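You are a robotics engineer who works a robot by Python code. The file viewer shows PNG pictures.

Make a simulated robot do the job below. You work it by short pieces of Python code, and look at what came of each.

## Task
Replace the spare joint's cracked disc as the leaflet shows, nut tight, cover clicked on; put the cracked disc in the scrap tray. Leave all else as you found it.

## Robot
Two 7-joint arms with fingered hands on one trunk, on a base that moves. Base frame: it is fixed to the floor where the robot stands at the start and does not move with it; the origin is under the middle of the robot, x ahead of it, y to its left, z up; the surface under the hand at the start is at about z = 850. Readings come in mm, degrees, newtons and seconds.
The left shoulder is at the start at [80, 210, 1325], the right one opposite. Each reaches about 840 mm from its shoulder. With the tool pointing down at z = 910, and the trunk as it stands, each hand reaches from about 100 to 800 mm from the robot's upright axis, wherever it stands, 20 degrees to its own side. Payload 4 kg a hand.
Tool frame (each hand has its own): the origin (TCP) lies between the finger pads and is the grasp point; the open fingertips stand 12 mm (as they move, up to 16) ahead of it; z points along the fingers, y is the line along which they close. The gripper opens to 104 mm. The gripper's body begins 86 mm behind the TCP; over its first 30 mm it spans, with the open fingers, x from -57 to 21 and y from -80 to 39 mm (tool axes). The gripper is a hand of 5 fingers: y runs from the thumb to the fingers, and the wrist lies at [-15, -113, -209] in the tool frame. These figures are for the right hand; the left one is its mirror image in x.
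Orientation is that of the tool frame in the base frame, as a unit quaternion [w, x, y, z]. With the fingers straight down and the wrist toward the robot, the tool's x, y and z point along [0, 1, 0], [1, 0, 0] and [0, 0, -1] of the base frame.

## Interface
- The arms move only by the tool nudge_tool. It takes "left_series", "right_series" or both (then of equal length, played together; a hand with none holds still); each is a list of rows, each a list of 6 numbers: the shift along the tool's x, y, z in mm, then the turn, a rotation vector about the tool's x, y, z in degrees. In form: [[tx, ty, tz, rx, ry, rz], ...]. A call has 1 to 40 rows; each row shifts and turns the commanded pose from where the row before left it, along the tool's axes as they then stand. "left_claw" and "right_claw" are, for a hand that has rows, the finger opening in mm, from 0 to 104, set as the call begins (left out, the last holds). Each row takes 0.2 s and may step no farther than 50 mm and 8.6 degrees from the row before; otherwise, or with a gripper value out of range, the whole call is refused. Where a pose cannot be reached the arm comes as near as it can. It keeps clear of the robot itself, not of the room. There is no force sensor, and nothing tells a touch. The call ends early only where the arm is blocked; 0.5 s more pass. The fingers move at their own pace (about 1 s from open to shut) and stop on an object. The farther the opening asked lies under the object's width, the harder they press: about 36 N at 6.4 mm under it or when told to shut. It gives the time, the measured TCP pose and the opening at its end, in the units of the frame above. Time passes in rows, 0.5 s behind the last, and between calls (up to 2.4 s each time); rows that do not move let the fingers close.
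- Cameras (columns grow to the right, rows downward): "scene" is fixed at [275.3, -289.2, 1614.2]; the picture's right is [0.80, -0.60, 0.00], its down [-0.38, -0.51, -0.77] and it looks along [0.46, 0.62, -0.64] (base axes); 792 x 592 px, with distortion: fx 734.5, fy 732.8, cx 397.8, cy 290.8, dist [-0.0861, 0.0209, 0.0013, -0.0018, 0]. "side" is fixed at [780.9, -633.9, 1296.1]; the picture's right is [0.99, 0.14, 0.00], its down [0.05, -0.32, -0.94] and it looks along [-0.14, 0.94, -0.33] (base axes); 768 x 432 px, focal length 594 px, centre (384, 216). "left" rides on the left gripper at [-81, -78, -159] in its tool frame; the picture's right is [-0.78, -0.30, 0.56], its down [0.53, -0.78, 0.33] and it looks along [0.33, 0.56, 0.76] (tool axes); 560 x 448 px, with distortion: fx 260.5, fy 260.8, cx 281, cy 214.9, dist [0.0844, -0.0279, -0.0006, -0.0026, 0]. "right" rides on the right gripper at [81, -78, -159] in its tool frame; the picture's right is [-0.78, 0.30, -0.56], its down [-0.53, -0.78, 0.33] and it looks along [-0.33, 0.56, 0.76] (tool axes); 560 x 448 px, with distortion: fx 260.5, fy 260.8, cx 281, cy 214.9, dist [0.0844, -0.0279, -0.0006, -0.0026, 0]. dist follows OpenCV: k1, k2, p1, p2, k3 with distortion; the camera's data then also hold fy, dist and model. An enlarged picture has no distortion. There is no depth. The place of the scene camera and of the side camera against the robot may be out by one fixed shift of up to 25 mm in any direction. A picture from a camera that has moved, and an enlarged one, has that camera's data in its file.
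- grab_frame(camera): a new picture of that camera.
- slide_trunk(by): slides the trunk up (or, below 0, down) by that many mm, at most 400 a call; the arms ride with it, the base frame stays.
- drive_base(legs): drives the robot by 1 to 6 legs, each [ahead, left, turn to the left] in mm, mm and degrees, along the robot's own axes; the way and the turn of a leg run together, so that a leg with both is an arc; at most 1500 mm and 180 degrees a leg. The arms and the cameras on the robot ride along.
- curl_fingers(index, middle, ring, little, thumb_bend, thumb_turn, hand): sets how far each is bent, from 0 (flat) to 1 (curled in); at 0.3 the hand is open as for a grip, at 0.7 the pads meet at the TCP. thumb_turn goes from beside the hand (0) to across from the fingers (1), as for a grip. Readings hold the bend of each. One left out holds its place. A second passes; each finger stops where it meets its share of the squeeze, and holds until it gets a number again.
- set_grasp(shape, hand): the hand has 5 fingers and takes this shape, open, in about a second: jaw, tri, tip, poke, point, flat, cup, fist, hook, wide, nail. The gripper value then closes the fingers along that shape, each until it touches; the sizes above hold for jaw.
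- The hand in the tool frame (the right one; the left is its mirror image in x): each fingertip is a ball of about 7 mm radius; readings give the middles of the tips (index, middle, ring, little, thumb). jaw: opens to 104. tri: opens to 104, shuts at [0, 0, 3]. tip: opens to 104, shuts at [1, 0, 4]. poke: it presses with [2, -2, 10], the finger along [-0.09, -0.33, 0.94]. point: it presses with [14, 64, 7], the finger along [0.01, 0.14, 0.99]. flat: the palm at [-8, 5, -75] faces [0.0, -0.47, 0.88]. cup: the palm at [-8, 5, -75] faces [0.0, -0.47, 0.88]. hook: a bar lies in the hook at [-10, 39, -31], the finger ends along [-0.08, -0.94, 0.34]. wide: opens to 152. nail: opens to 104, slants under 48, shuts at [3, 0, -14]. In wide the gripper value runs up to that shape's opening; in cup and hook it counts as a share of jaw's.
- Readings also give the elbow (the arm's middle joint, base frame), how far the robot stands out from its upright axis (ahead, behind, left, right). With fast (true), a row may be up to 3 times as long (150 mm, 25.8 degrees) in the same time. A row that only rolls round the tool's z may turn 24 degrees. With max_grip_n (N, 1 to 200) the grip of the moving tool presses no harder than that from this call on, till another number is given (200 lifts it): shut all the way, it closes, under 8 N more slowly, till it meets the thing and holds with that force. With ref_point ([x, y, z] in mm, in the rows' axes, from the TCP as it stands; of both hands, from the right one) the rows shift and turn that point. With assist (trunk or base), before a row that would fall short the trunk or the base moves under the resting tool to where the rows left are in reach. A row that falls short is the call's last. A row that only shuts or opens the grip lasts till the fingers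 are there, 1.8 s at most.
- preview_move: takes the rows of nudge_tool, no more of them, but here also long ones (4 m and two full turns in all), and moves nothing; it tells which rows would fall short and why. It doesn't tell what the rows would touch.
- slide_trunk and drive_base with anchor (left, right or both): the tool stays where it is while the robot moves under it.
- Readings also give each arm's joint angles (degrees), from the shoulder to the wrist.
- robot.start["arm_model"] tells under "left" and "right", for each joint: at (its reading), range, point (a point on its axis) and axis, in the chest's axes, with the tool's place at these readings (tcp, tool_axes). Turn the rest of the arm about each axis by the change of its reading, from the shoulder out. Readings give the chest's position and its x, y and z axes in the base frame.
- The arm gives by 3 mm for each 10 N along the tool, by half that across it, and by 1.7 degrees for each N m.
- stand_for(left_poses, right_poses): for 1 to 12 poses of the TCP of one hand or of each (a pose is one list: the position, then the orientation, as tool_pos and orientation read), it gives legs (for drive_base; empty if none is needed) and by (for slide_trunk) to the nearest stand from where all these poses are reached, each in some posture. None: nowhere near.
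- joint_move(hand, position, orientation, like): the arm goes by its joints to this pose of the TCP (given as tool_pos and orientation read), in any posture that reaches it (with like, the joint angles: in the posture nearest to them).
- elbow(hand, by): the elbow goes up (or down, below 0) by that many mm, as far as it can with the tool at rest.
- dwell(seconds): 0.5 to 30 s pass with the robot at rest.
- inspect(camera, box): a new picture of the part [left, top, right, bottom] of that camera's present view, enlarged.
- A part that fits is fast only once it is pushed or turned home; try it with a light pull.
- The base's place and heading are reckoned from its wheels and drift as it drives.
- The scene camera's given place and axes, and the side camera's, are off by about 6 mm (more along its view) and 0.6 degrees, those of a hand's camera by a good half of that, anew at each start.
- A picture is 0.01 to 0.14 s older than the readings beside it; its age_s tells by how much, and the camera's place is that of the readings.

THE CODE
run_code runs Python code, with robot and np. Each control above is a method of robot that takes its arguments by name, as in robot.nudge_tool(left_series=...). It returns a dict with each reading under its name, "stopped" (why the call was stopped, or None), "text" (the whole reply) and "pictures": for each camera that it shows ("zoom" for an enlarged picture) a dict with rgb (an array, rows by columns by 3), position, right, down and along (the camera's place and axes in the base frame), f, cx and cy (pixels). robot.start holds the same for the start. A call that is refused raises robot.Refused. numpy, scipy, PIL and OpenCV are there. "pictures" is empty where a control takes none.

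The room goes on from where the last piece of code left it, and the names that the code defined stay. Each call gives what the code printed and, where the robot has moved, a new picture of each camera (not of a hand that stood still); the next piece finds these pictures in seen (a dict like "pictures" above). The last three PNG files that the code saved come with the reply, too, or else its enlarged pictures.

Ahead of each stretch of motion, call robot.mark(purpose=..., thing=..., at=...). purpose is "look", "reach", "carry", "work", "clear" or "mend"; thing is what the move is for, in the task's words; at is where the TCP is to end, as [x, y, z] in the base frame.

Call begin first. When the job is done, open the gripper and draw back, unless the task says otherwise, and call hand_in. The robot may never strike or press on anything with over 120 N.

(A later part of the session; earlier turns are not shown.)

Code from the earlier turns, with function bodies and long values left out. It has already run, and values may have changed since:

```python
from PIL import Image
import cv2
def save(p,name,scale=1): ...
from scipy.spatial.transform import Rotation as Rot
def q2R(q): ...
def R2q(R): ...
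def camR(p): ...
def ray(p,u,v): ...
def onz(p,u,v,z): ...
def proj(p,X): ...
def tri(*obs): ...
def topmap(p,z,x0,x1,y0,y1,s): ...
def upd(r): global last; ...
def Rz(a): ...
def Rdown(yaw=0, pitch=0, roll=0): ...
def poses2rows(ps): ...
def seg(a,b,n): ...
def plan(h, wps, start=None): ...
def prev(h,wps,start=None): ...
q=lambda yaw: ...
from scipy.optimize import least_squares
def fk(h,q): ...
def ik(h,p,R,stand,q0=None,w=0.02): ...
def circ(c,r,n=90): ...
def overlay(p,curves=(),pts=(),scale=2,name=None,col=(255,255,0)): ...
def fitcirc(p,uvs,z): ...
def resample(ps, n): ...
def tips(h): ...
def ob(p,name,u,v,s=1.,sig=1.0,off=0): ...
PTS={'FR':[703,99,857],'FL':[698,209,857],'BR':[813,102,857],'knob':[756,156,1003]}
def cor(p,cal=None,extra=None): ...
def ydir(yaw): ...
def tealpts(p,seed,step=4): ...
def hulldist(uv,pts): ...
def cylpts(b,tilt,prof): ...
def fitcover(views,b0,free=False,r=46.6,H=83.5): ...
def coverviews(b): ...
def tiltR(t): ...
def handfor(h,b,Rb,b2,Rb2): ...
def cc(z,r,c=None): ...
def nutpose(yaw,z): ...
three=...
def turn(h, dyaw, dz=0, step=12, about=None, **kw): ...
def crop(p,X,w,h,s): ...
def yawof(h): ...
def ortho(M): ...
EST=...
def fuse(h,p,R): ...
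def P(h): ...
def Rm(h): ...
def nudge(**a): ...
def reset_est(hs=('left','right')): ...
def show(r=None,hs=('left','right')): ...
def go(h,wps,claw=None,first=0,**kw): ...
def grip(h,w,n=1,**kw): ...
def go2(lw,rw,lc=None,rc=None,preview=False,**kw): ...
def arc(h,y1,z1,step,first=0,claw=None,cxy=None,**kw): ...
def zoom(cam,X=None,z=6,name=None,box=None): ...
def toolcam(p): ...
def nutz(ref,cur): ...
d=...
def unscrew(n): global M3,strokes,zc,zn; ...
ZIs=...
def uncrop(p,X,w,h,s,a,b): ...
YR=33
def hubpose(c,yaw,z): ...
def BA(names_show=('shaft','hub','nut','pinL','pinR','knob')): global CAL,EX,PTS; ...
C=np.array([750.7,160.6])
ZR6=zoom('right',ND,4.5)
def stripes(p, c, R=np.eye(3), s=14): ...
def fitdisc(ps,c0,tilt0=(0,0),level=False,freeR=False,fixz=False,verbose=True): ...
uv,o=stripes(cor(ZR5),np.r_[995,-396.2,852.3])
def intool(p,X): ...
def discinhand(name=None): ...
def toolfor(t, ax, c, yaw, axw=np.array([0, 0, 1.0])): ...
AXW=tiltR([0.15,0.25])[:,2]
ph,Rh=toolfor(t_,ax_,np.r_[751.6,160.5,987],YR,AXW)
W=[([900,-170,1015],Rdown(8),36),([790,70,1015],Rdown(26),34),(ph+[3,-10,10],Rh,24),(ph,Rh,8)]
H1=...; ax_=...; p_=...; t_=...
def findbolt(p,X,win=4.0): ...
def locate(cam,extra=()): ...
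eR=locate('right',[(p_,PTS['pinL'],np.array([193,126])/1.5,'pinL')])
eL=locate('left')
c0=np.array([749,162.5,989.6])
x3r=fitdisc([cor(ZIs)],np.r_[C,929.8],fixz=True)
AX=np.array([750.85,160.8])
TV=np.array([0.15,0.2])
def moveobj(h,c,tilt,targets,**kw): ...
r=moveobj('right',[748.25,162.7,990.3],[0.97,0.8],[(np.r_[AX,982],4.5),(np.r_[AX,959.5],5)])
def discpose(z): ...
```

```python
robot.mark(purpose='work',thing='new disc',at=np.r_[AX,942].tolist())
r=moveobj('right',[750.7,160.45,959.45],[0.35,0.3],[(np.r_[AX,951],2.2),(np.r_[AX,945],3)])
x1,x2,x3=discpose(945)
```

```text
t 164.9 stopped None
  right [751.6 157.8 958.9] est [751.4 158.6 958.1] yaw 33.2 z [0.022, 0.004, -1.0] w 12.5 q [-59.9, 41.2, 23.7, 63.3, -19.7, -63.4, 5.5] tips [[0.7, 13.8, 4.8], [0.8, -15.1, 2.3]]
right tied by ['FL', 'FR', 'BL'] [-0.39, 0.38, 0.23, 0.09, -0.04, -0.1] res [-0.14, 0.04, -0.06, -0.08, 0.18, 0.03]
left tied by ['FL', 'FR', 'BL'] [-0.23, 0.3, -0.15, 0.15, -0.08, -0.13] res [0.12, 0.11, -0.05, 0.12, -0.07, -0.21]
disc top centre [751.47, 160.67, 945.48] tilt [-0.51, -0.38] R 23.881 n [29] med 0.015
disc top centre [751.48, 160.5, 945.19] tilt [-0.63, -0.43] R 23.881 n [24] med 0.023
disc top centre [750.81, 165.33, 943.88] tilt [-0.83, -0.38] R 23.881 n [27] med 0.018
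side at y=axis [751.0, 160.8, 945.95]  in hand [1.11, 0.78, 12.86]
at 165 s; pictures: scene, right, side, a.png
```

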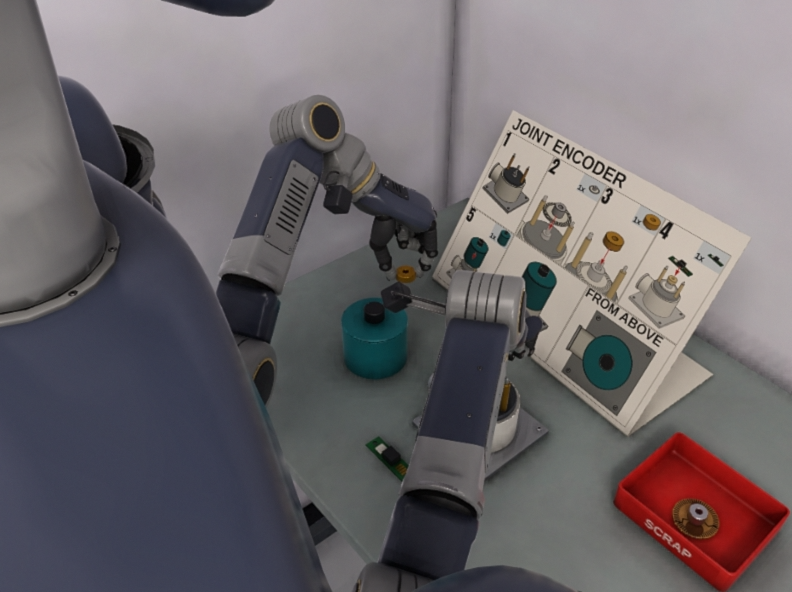

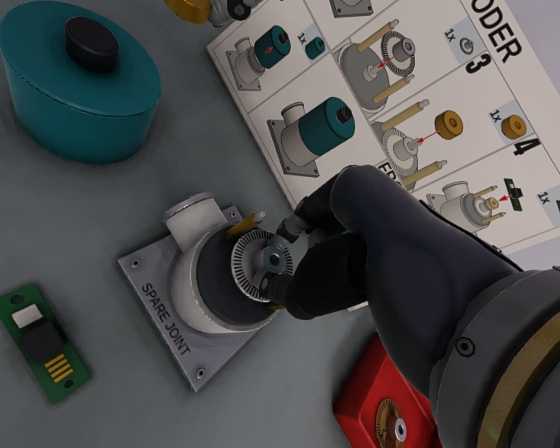

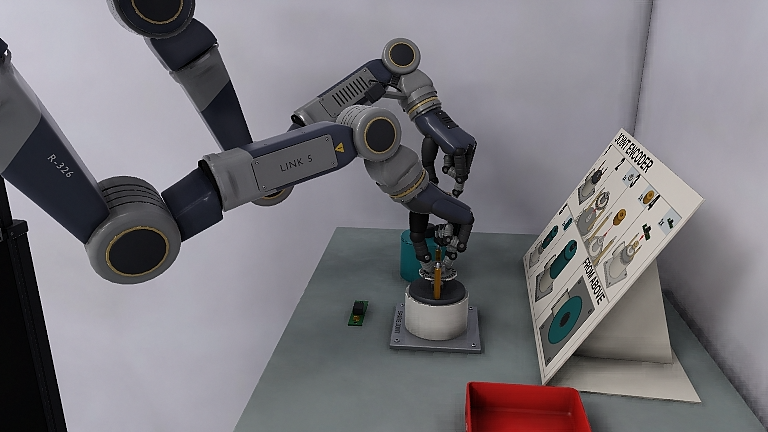

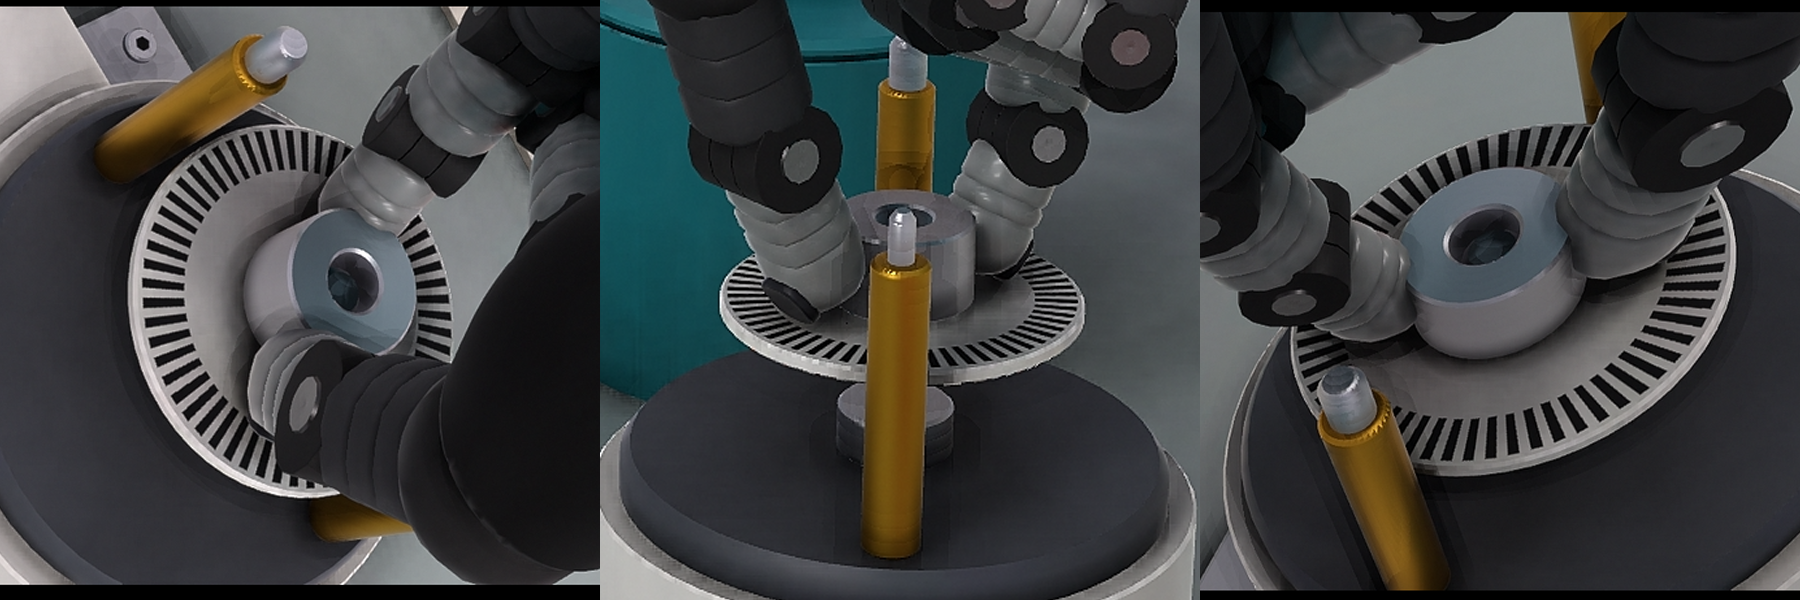

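```python
r=go('right',[(P('right')+[-0.4,0.1,-12],None,4),(P('right')+[-0.4,0.1,-17.5],None,2)])
x1,x2,x3=discpose(930)
o=cor(ZIs)['position'];d=x3r[:3]-o; print('old disc, side',np.round(o+d*(AX[1]-o[1])/d[1],2))
```

```text
t 166.7 stopped None
  right [751.8 159.7 958. ] est [751.7 159.6 956.4] yaw 32.9 z [0.033, 0.015, -0.999] w 13.7 q [-59.7, 41.3, 23.5, 62.3, -19.7, -61.7, 6.1] tips [[1.1, 13.3, 4.6], [0.3, -16.6, 3.4]]
right tied by ['FL', 'FR', 'BL'] [-0.1, 0.36, 0.81, 0.1, -0.14, -0.11] res [-0.14, 0.06, -0.07, -0.06, 0.22, -0.02]
left tied by ['FL', 'FR', 'BL'] [-0.85, -0.35, 0.44, 0.05, -0.04, -0.19] res [0.21, 0.04, -0.01, 0.18, -0.17, -0.22]
disc top centre [751.17, 160.77, 945.78] tilt [-1.57, -2.76] R 23.881 n [31] med 0.023
disc top centre [751.57, 160.69, 945.21] tilt [-1.4, -2.99] R 23.881 n [20] med 0.013
Traceback (most recent call last):
  File "code59", line 3, in <module>
    x1,x2,x3=discpose(930)
             ~~~~~~~~^^^^^
  File "code57", line 12, in discpose
    x1=fitdisc([cor(pr,extra=eR)],c0); x2=fitdisc([cor(pl,extra=eL)],c0); x3=fitdisc([cor(ps)],c0,fixz=False)
                                                                             ~~~~~~~^^^^^^^^^^^^^^^^^^^^^^^^^
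  File "code50", line 29, in fitdisc
    al=np.concatenate([d[2] for d in data])
ValueError: need at least one array to concatenate
at 167 s; pictures: scene, side, 471_zoom.png, 473_zoom.png, 475_zoom.png
```

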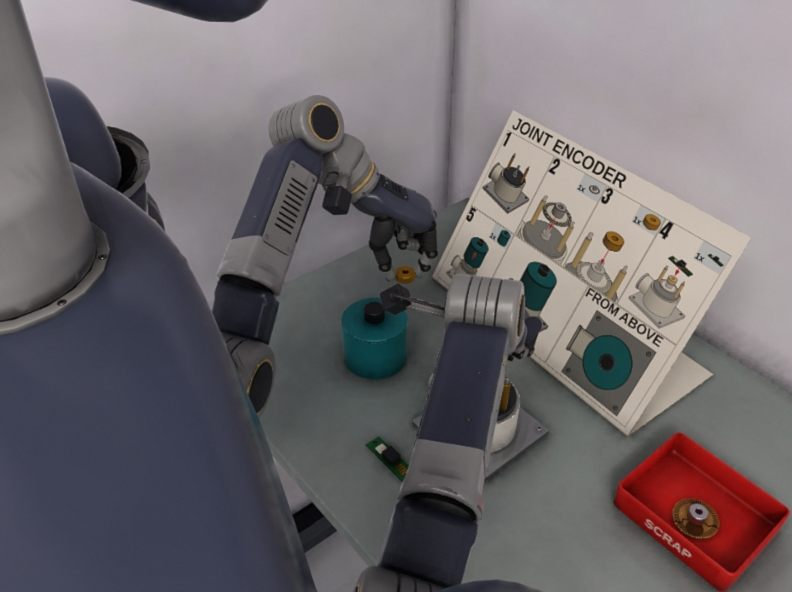

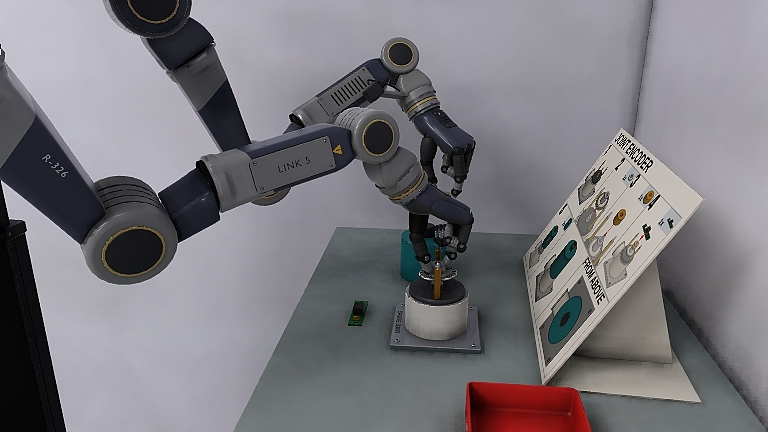

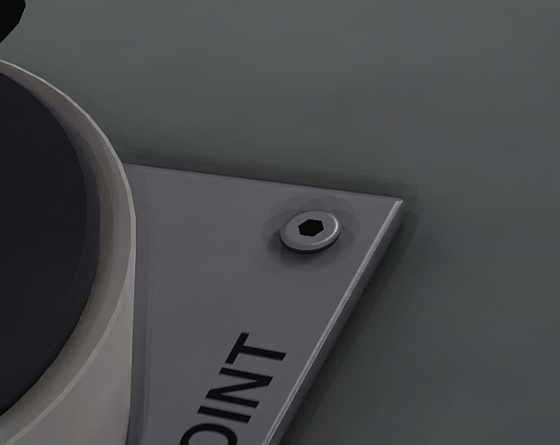

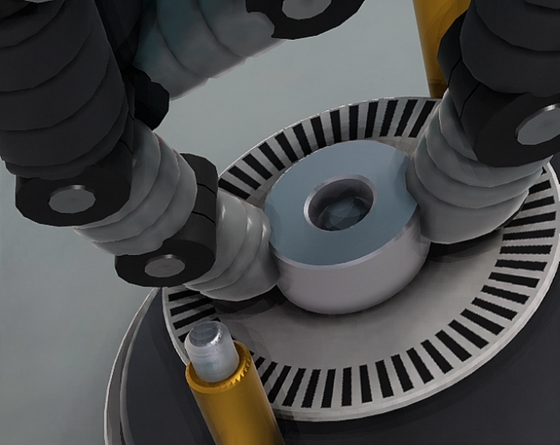

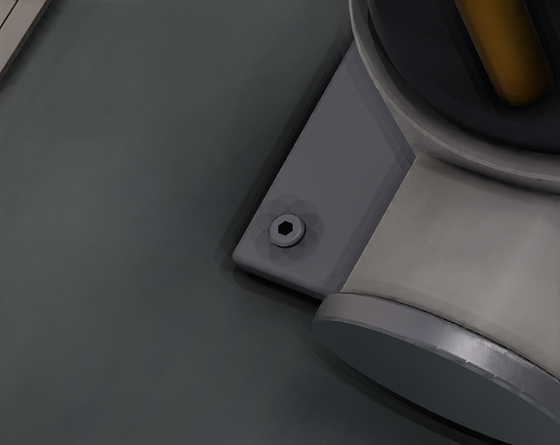

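```python
robot.mark(purpose='mend',thing='new disc',at=[751.5,158.8,958.5])
Rr=Rm('right')
r=nudge(right_series=[list(Rr.T@np.array([0.1,0,6.]))+[0,0,0]]*3); EST['right']['v']+=20; EST['right']['vr']+=1; EST['right']['seen']=set(); fuse('right',np.array(r['right_tool_pos']),q2R(r['right_orientation'])); show(r,('right',))
x1,x2,x3=discpose(945.5)
Image.fromarray(np.hstack([crop(H1[2],np.r_[AX,938],600,700,5),crop(p_,np.r_[AX,930],600,700,4),crop(ZR6,np.r_[996.4,-398,865],600,700,4)])).save('b.png')
a=zoom('scene',box=[520,190,590,265],name='c.png')
```

```text
t 167.7 stopped None
  right [750.6 159.7 957.6] est [750.6 159.7 957.6] yaw 33.1 z [0.022, 0.002, -1.0] w 13.0 q [-59.7, 41.5, 23.3, 63.0, -19.6, -63.7, 5.7] tips [[1.5, 13.2, 3.2], [-0.9, -16.4, 3.0]]
right tied by ['FL', 'FR', 'BL'] [0.04, 0.38, 0.7, 0.09, -0.12, -0.12] res [-0.13, 0.0, -0.04, -0.05, 0.19, 0.02]
left tied by ['FL', 'FR', 'BL'] [-0.08, 0.26, -0.11, 0.12, -0.09, -0.1] res [0.1, 0.1, -0.05, 0.09, -0.05, -0.18]
disc top centre [751.66, 160.33, 945.9] tilt [-0.47, -0.27] R 23.881 n [29] med 0.019
disc top centre [751.63, 160.11, 945.98] tilt [-0.37, -0.08] R 23.881 n [22] med 0.015
disc top centre [751.11, 165.24, 944.23] tilt [-0.7, -0.09] R 23.881 n [30] med 0.014
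side at y=axis [751.3, 160.8, 946.26]  in hand [0.16, -0.06, 12.78]
at 168 s; pictures: scene, side, a.png, b.png, c.png
```

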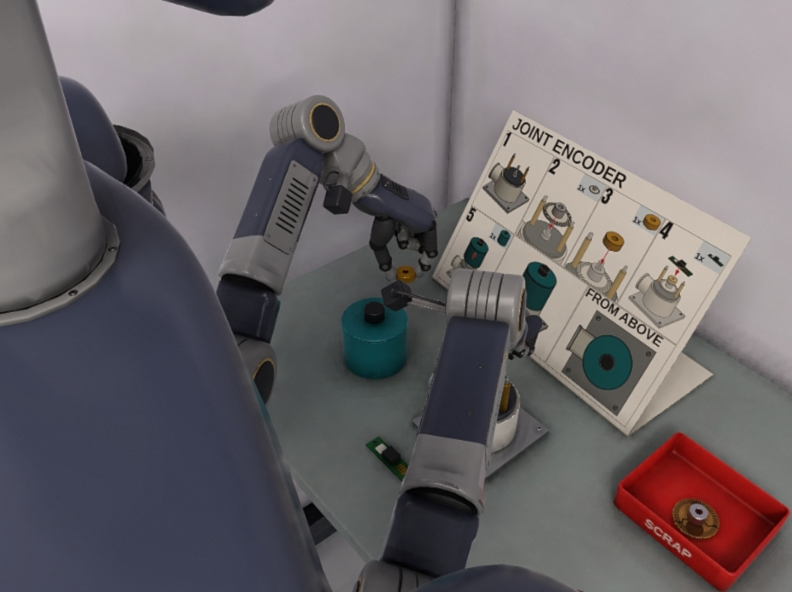

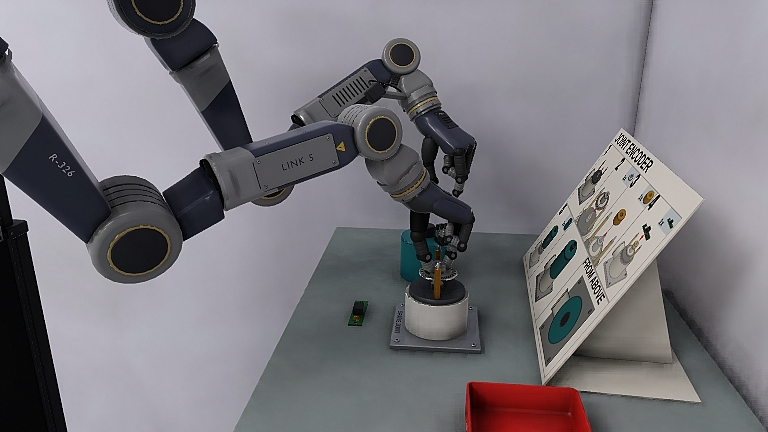

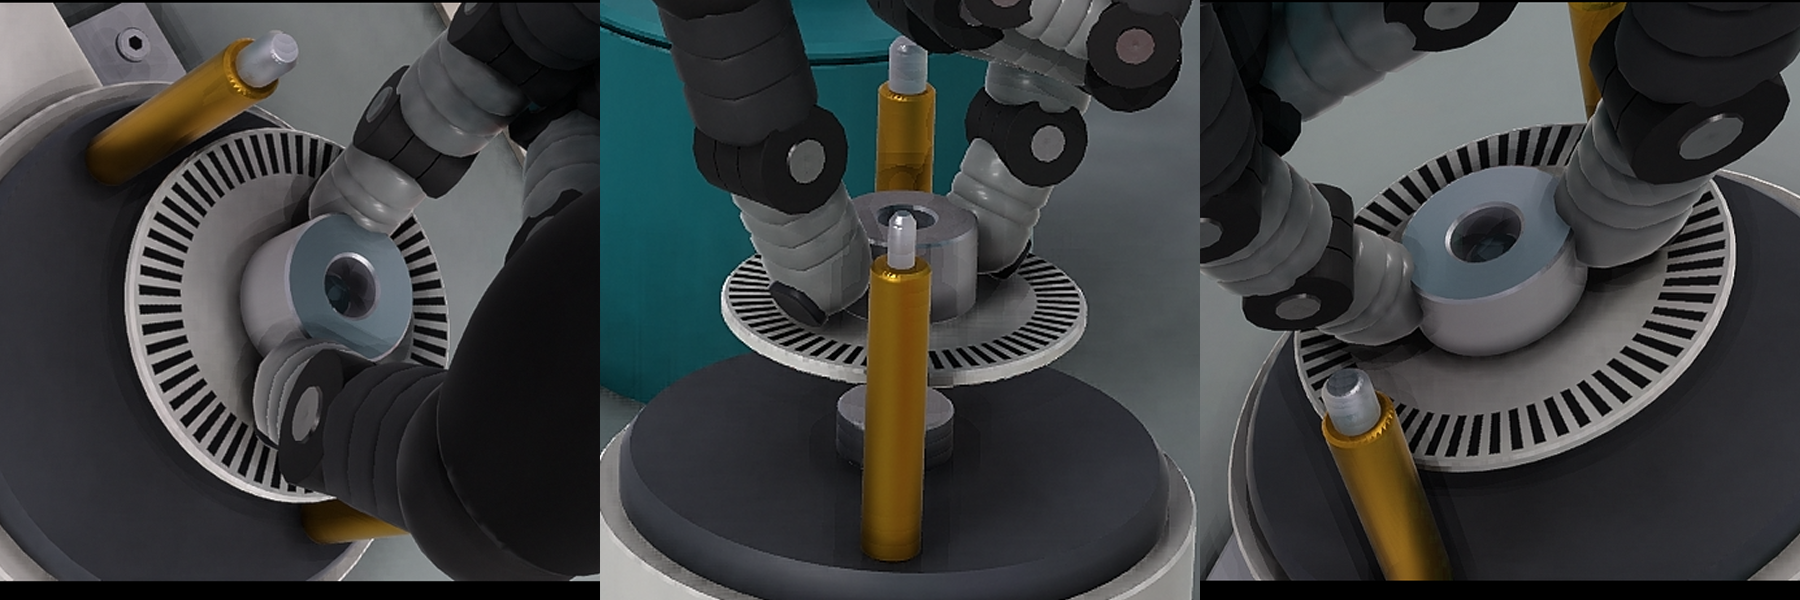

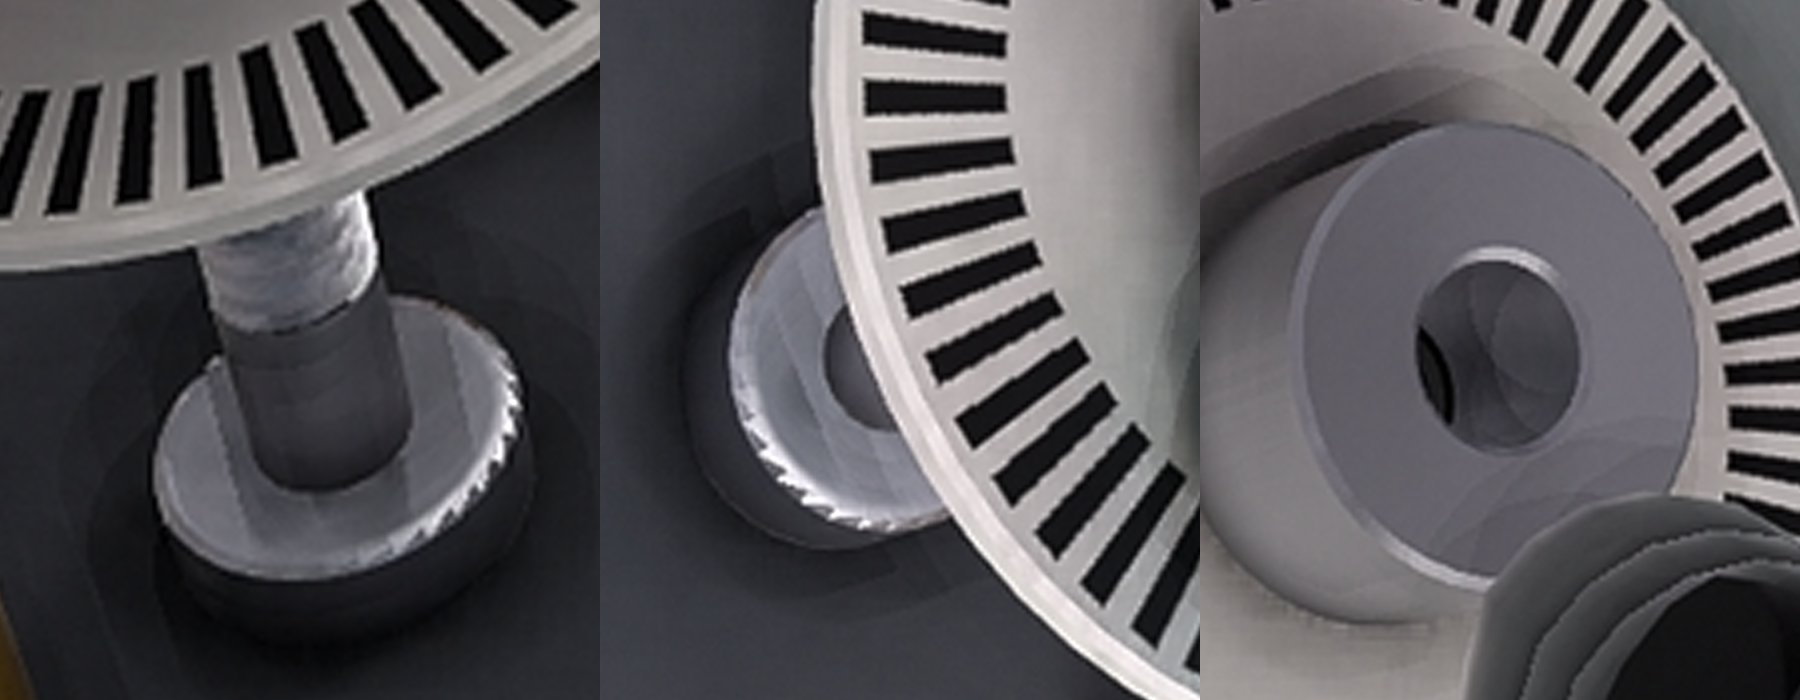

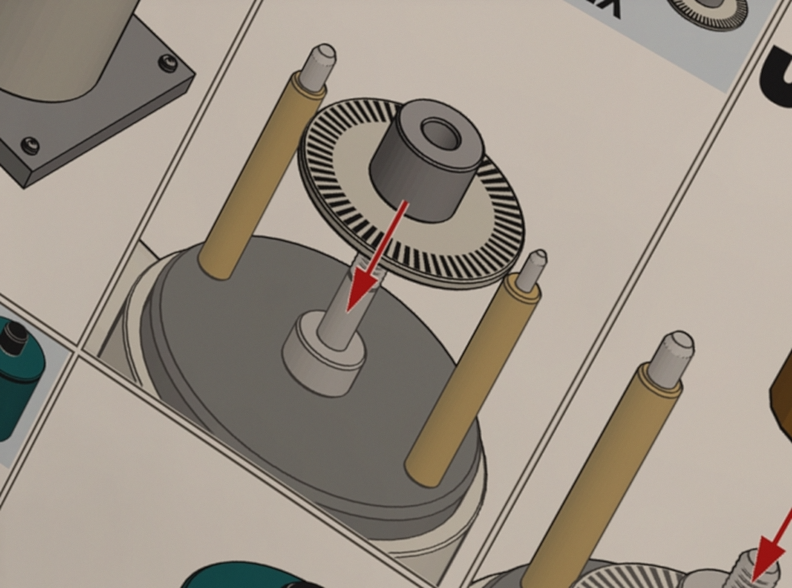

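```python
ptsL=[uncrop(H1[2],np.r_[AX,938],600,700,5,a,b) for a,b in [(155,470),(180,545),(300,581),(420,543),(502,457),(522,400),(480,318),(420,295),(185,385)]]
ptsR=[uncrop(p_,np.r_[AX,930],600,700,4,a-600,b) for a,b in [(729,350),(757,457),(828,514),(900,529),(750,265),(815,210)]]
ps=zoom('side',np.r_[AX,935],6)
for z in (926.5,927.2,928):
    print(z,fitcirc(cor(H1[2],extra=eL),ptsL,z),fitcirc(cor(p_,extra=eR),ptsR,z))
for a,b in [(215,310),(384,262),(252,440),(412,415)]:
    o,d=ray(cor(H1[2],extra=eL),*uncrop(H1[2],np.r_[AX,938],600,700,5,a,b)); n=np.array([-d[1],d[0]])/np.hypot(d[0],d[1]); print('shank edge offset from AX along',np.round(n,2),round(float((o[:2]-AX)@n),2))
im=overlay(cor(ps),[cc(927.2,8.6,AX),cc(921.5,8.6,AX),cc(945.9,27.5,AX)],scale=3); Image.fromarray(im[300:1100,650:1650]).save('a.png')
```

```text
926.5 (array([751.4, 159.7,   9.1]), np.float64(0.22531849786305713)) (array([751. , 160.7,   8.9]), np.float64(0.14182749804992234))
927.2 (array([751.1, 160.1,   9.1]), np.float64(0.22469166617689318)) (array([750.6, 160.7,   8.9]), np.float64(0.1414111644153344))
928 (array([750.7, 160.6,   9.1]), np.float64(0.22397528708703618)) (array([750.3, 160.8,   8.9]), np.float64(0.14093535457471873))
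shank edge offset from AX along [0.8 0.6] 3.6
shank edge offset from AX along [0.8 0.6] -4.39
shank edge offset from AX along [0.8 0.6] 3.51
shank edge offset from AX along [0.8 0.6] -4.13
at 168 s; pictures: a.png
```

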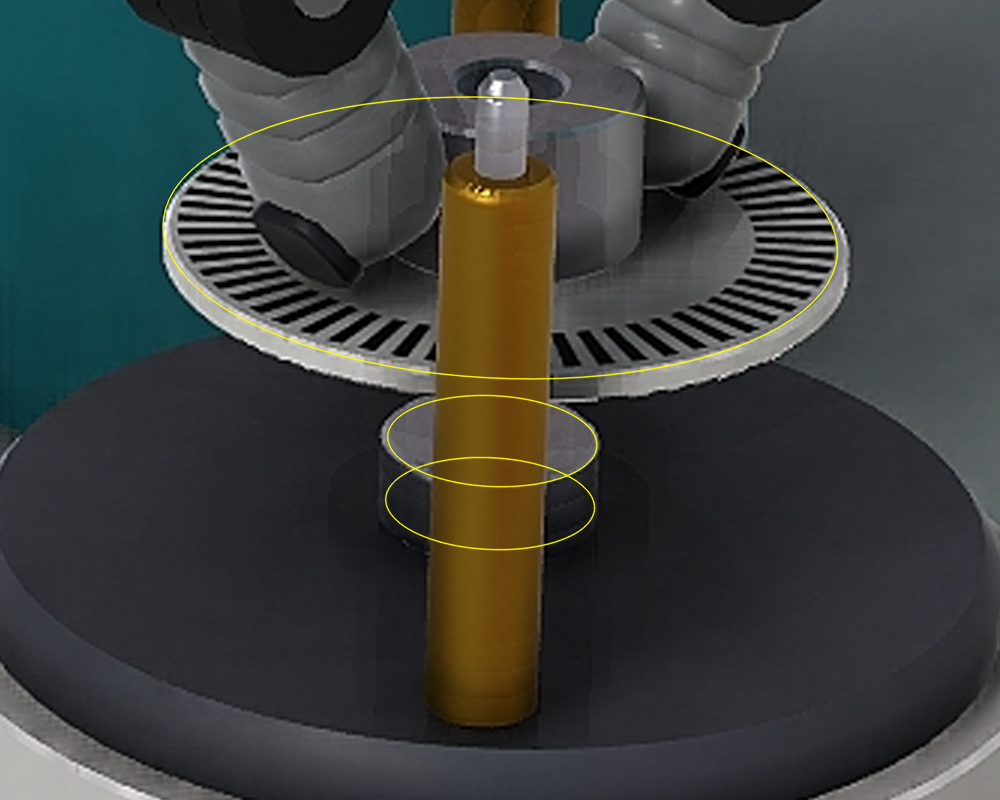

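```python
AX=np.array([750.6,160.65])
r=go('right',[(P('right')+[-0.3,0.1,0.9],None,2),(P('right')+[-1.0,0.35,0.9],None,2)])
x1,x2,x3=discpose(946.5)
```

```text
t 168.2 stopped None
  right [751.3 159.2 959.8] est [750.6 159.8 959.1] yaw 33.1 z [0.02, 0.002, -1.0] w 13.3 q [-59.8, 41.4, 23.3, 63.3, -19.6, -63.8, 5.7] tips [[-0.5, 12.6, 3.8], [-0.2, -15.6, 2.9]]
right tied by ['FL', 'FR', 'BL'] [-0.31, -0.12, 0.2, 0.04, -0.07, -0.11] res [-0.12, 0.1, -0.08, -0.09, 0.2, -0.0]
left tied by ['FL', 'FR', 'BL'] [-0.29, -0.01, 0.01, 0.09, -0.08, -0.12] res [0.15, 0.09, -0.06, 0.12, -0.08, -0.21]
disc top centre [750.66, 160.01, 946.84] tilt [-1.24, -1.05] R 23.881 n [32] med 0.018
disc top centre [750.76, 159.54, 946.34] tilt [-1.26, -1.07] R 23.881 n [22] med 0.016
disc top centre [750.06, 164.81, 944.93] tilt [-1.37, -1.0] R 23.881 n [26] med 0.019
side at y=axis [750.24, 160.65, 946.83]  in hand [0.02, -0.14, 12.7]
at 168 s; pictures: scene, side, a.png
```

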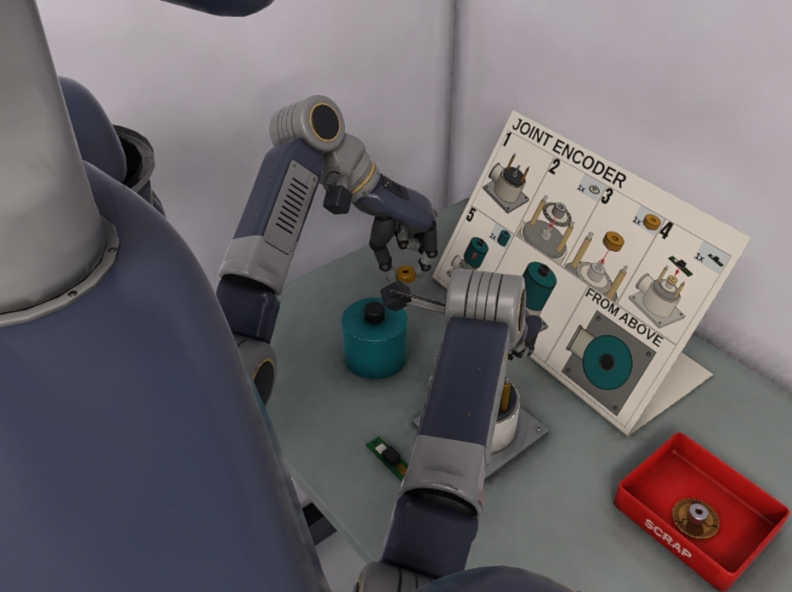

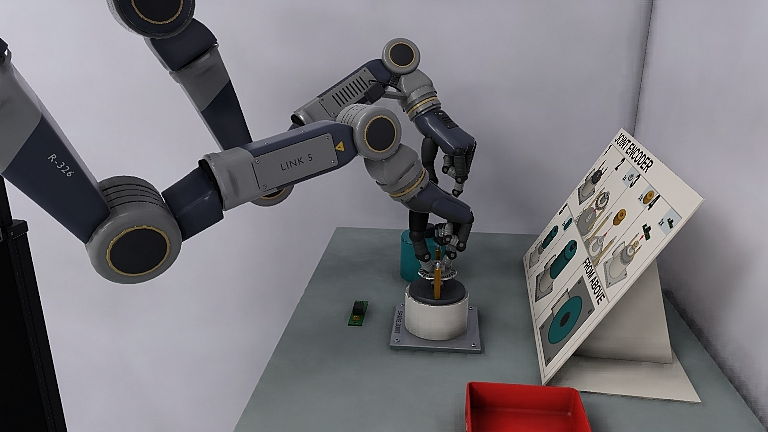

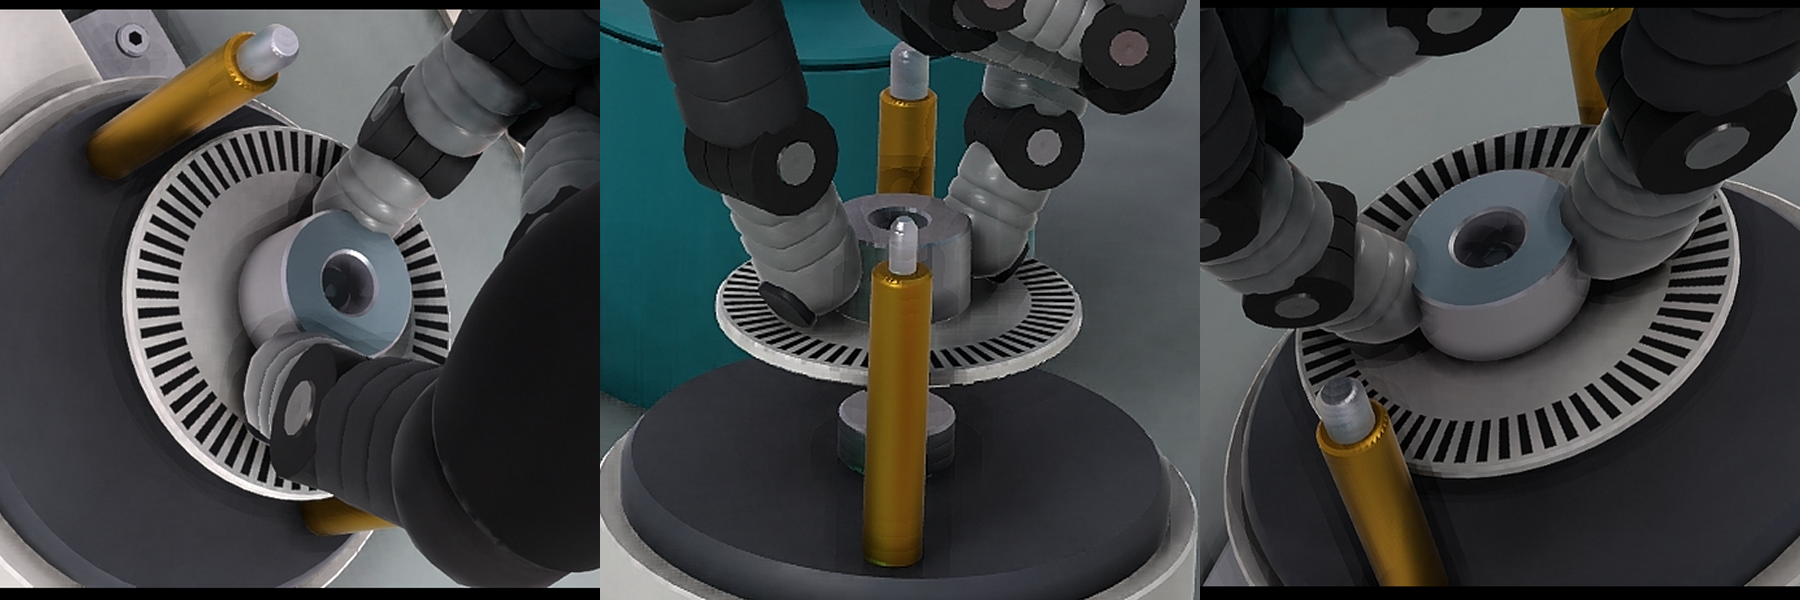

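```python
r=moveobj('right',[750.4,159.9,946.7],[-1.25,-1.05],[(np.r_[AX,946.7],0.5)])
x1,x2,x3=discpose(946.5)
```

```text
t 168.8 stopped None
  right [751.9 160.  959.8] est [751.4 160.5 959.4] yaw 33.1 z [-0.002, 0.026, -1.0] w 13.3 q [-59.2, 41.8, 23.9, 62.9, -17.8, -64.0, 5.0] tips [[-0.5, 12.6, 3.8], [-0.2, -15.6, 2.9]]
right tied by ['FL', 'FR', 'BL'] [-0.38, -0.06, 0.34, 0.02, -0.03, -0.08] res [-0.11, 0.05, -0.04, -0.05, 0.14, 0.0]
left tied by ['FL', 'FR', 'BL'] [-0.34, -0.06, 0.09, 0.09, -0.07, -0.13] res [0.15, 0.06, -0.04, 0.14, -0.1, -0.19]
disc top centre [750.93, 160.82, 947.18] tilt [0.15, 0.26] R 23.881 n [32] med 0.017
disc top centre [750.92, 160.82, 947.24] tilt [-0.07, 0.21] R 23.881 n [21] med 0.019
disc top centre [750.36, 165.58, 945.53] tilt [-0.23, 0.25] R 23.881 n [27] med 0.013
side at y=axis [750.58, 160.65, 947.77]  in hand [0.04, -0.27, 12.61]
at 169 s; pictures: scene, side, a.png
```

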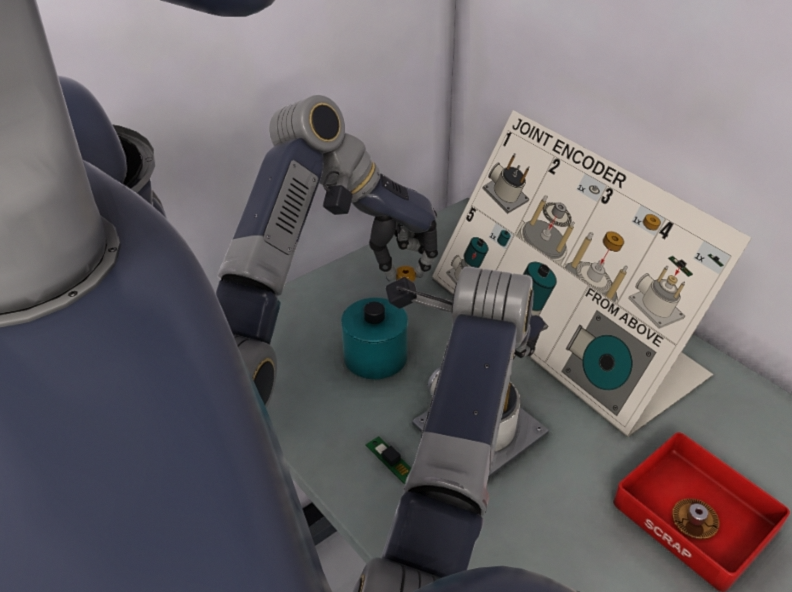

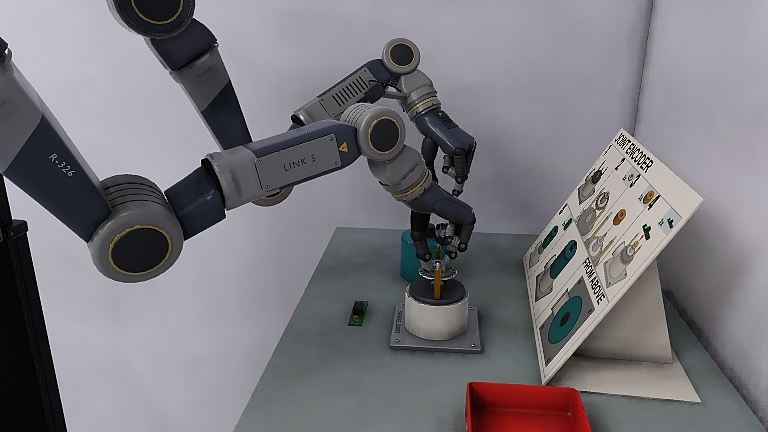

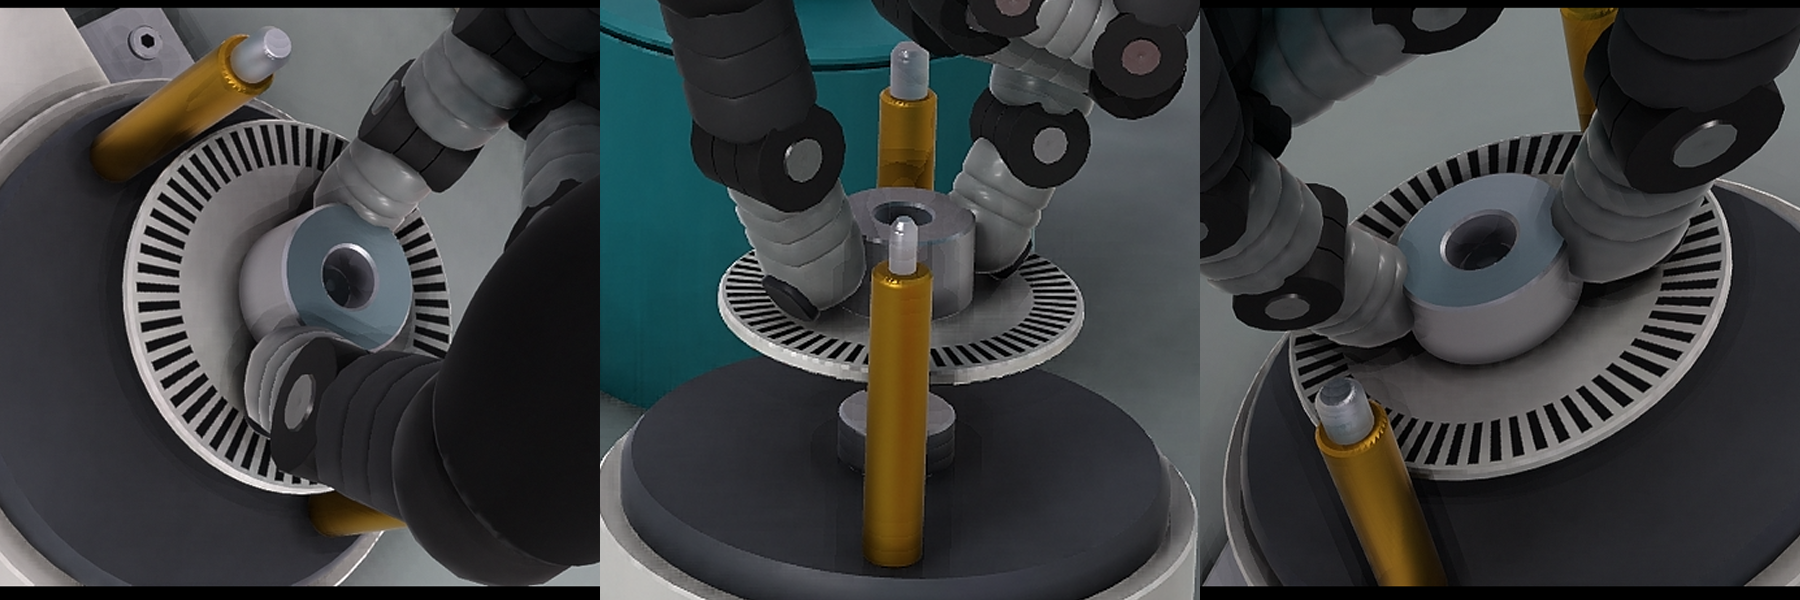

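```python
robot.mark(purpose='work',thing='new disc',at=np.r_[AX,942].tolist())
r=go('right',[(P('right')+[-0.15,-0.1,-4.5],None,1.2)])
x1,x2,x3=discpose(944)
```

```text
t 169.9 stopped None
  right [750.5 160.2 956.2] est [751.1 160.5 955.3] yaw 33.1 z [-0.003, 0.026, -1.0] w 13.3 q [-59.3, 41.3, 23.9, 62.9, -17.7, -63.5, 5.2] tips [[-0.5, 12.6, 3.8], [-0.2, -15.6, 2.9]]
right tied by ['FL', 'FR', 'BL'] [-0.82, -0.1, 0.36, 0.03, 0.0, -0.12] res [-0.14, 0.07, -0.07, -0.06, 0.19, -0.0]
left tied by ['FL', 'FR', 'BL'] [-0.28, 0.02, -0.06, 0.1, -0.07, -0.11] res [0.14, 0.09, -0.06, 0.11, -0.07, -0.2]
disc top centre [750.59, 160.32, 942.78] tilt [-0.86, -0.21] R 23.881 n [31] med 0.017
disc top centre [750.62, 160.07, 942.64] tilt [-1.16, -0.49] R 23.881 n [22] med 0.017
disc top centre [749.95, 164.49, 941.51] tilt [-1.34, -0.3] R 23.881 n [25] med 0.013
side at y=axis [750.11, 160.65, 943.28]  in hand [-0.41, 0.1, 12.54]
at 170 s; pictures: scene, right, side, a.png
```

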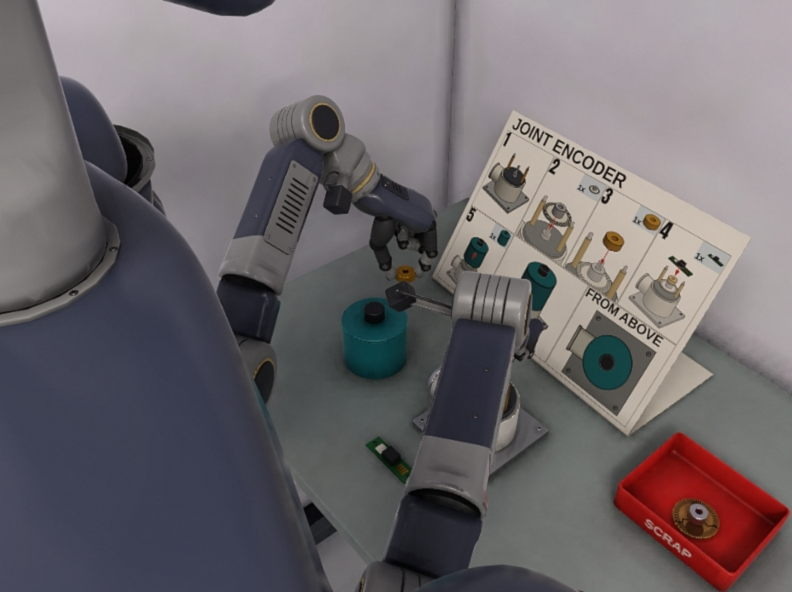

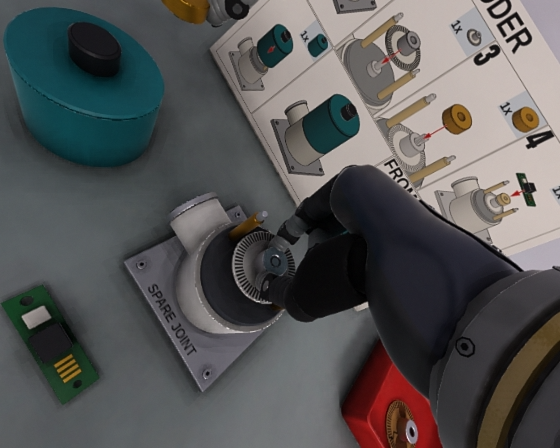

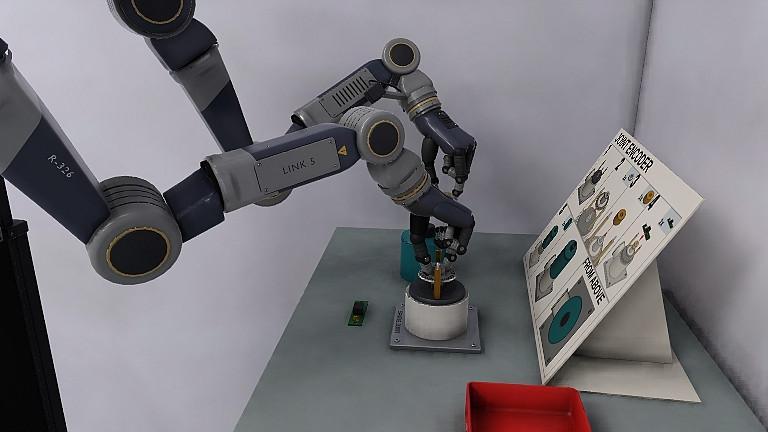

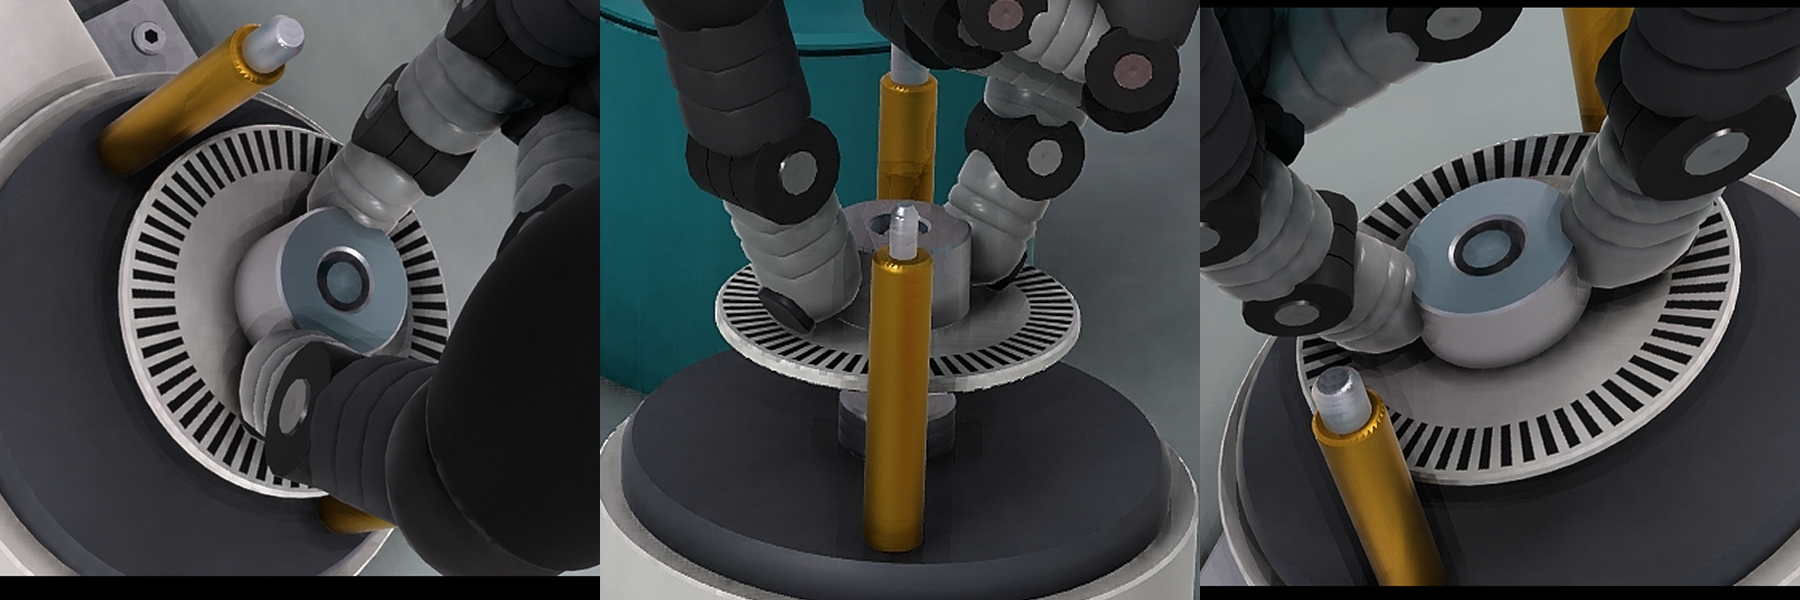

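```python
z0=P('right')[2]
r=go('right',[(P('right')+[0.3,0.3,-6],None,2)])
pr=zoom('right',np.r_[AX,942],4); x=fitdisc([cor(pr)],np.r_[AX,937.5])
if x[2]<938.5:
    r=go('right',[(P('right')+[0,0,-(x[2]-929.8)-1.2],None,2)])
x1,x2,x3=discpose(930)
o=cor(ZIs)['position'];d=x3r[:3]-o; print('old disc, side',np.round(o+d*(AX[1]-o[1])/d[1],2))
```

```text
t 170.9 stopped None
  right [752.  160.9 949.4] est [751.6 160.9 949.1] yaw 33.1 z [-0.004, 0.026, -1.0] w 13.4 q [-59.1, 41.2, 23.9, 61.8, -17.7, -62.4, 5.3] tips [[-0.5, 12.6, 3.8], [-0.5, -15.3, 3.5]]
disc top centre [751.53, 160.89, 936.46] tilt [-0.71, 0.05] R 23.881 n [28] med 0.018
t 171.9 stopped None
  right [750.6 159.9 942.8] est [751.  160.7 941.8] yaw 33.2 z [-0.003, 0.027, -1.0] w 13.5 q [-59.1, 40.6, 23.8, 61.2, -17.5, -61.0, 5.6] tips [[-0.5, 12.6, 3.8], [-0.5, -15.3, 3.5]]
right tied by ['FL', 'FR', 'BL'] [-0.32, 0.42, 0.68, 0.1, -0.08, -0.13] res [-0.11, 0.03, -0.07, -0.04, 0.19, -0.01]
left tied by ['FL', 'FR', 'BL'] [-0.42, -0.04, 0.15, 0.09, -0.07, -0.13] res [0.17, 0.07, -0.04, 0.14, -0.11, -0.2]
disc top centre [750.95, 160.76, 930.35] tilt [0.26, 0.02] R 23.881 n [28] med 0.015
disc top centre [750.98, 160.61, 930.21] tilt [0.14, -0.08] R 23.881 n [26] med 0.019
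disc top centre [750.38, 164.88, 929.03] tilt [-0.14, 0.04] R 23.881 n [24] med 0.018
side at y=axis [750.56, 160.65, 931.04]  in hand [-0.77, -0.28, 12.44]
old disc, side [750.6 160.7 930.8]
at 172 s; pictures: scene, right, side, a.png
```

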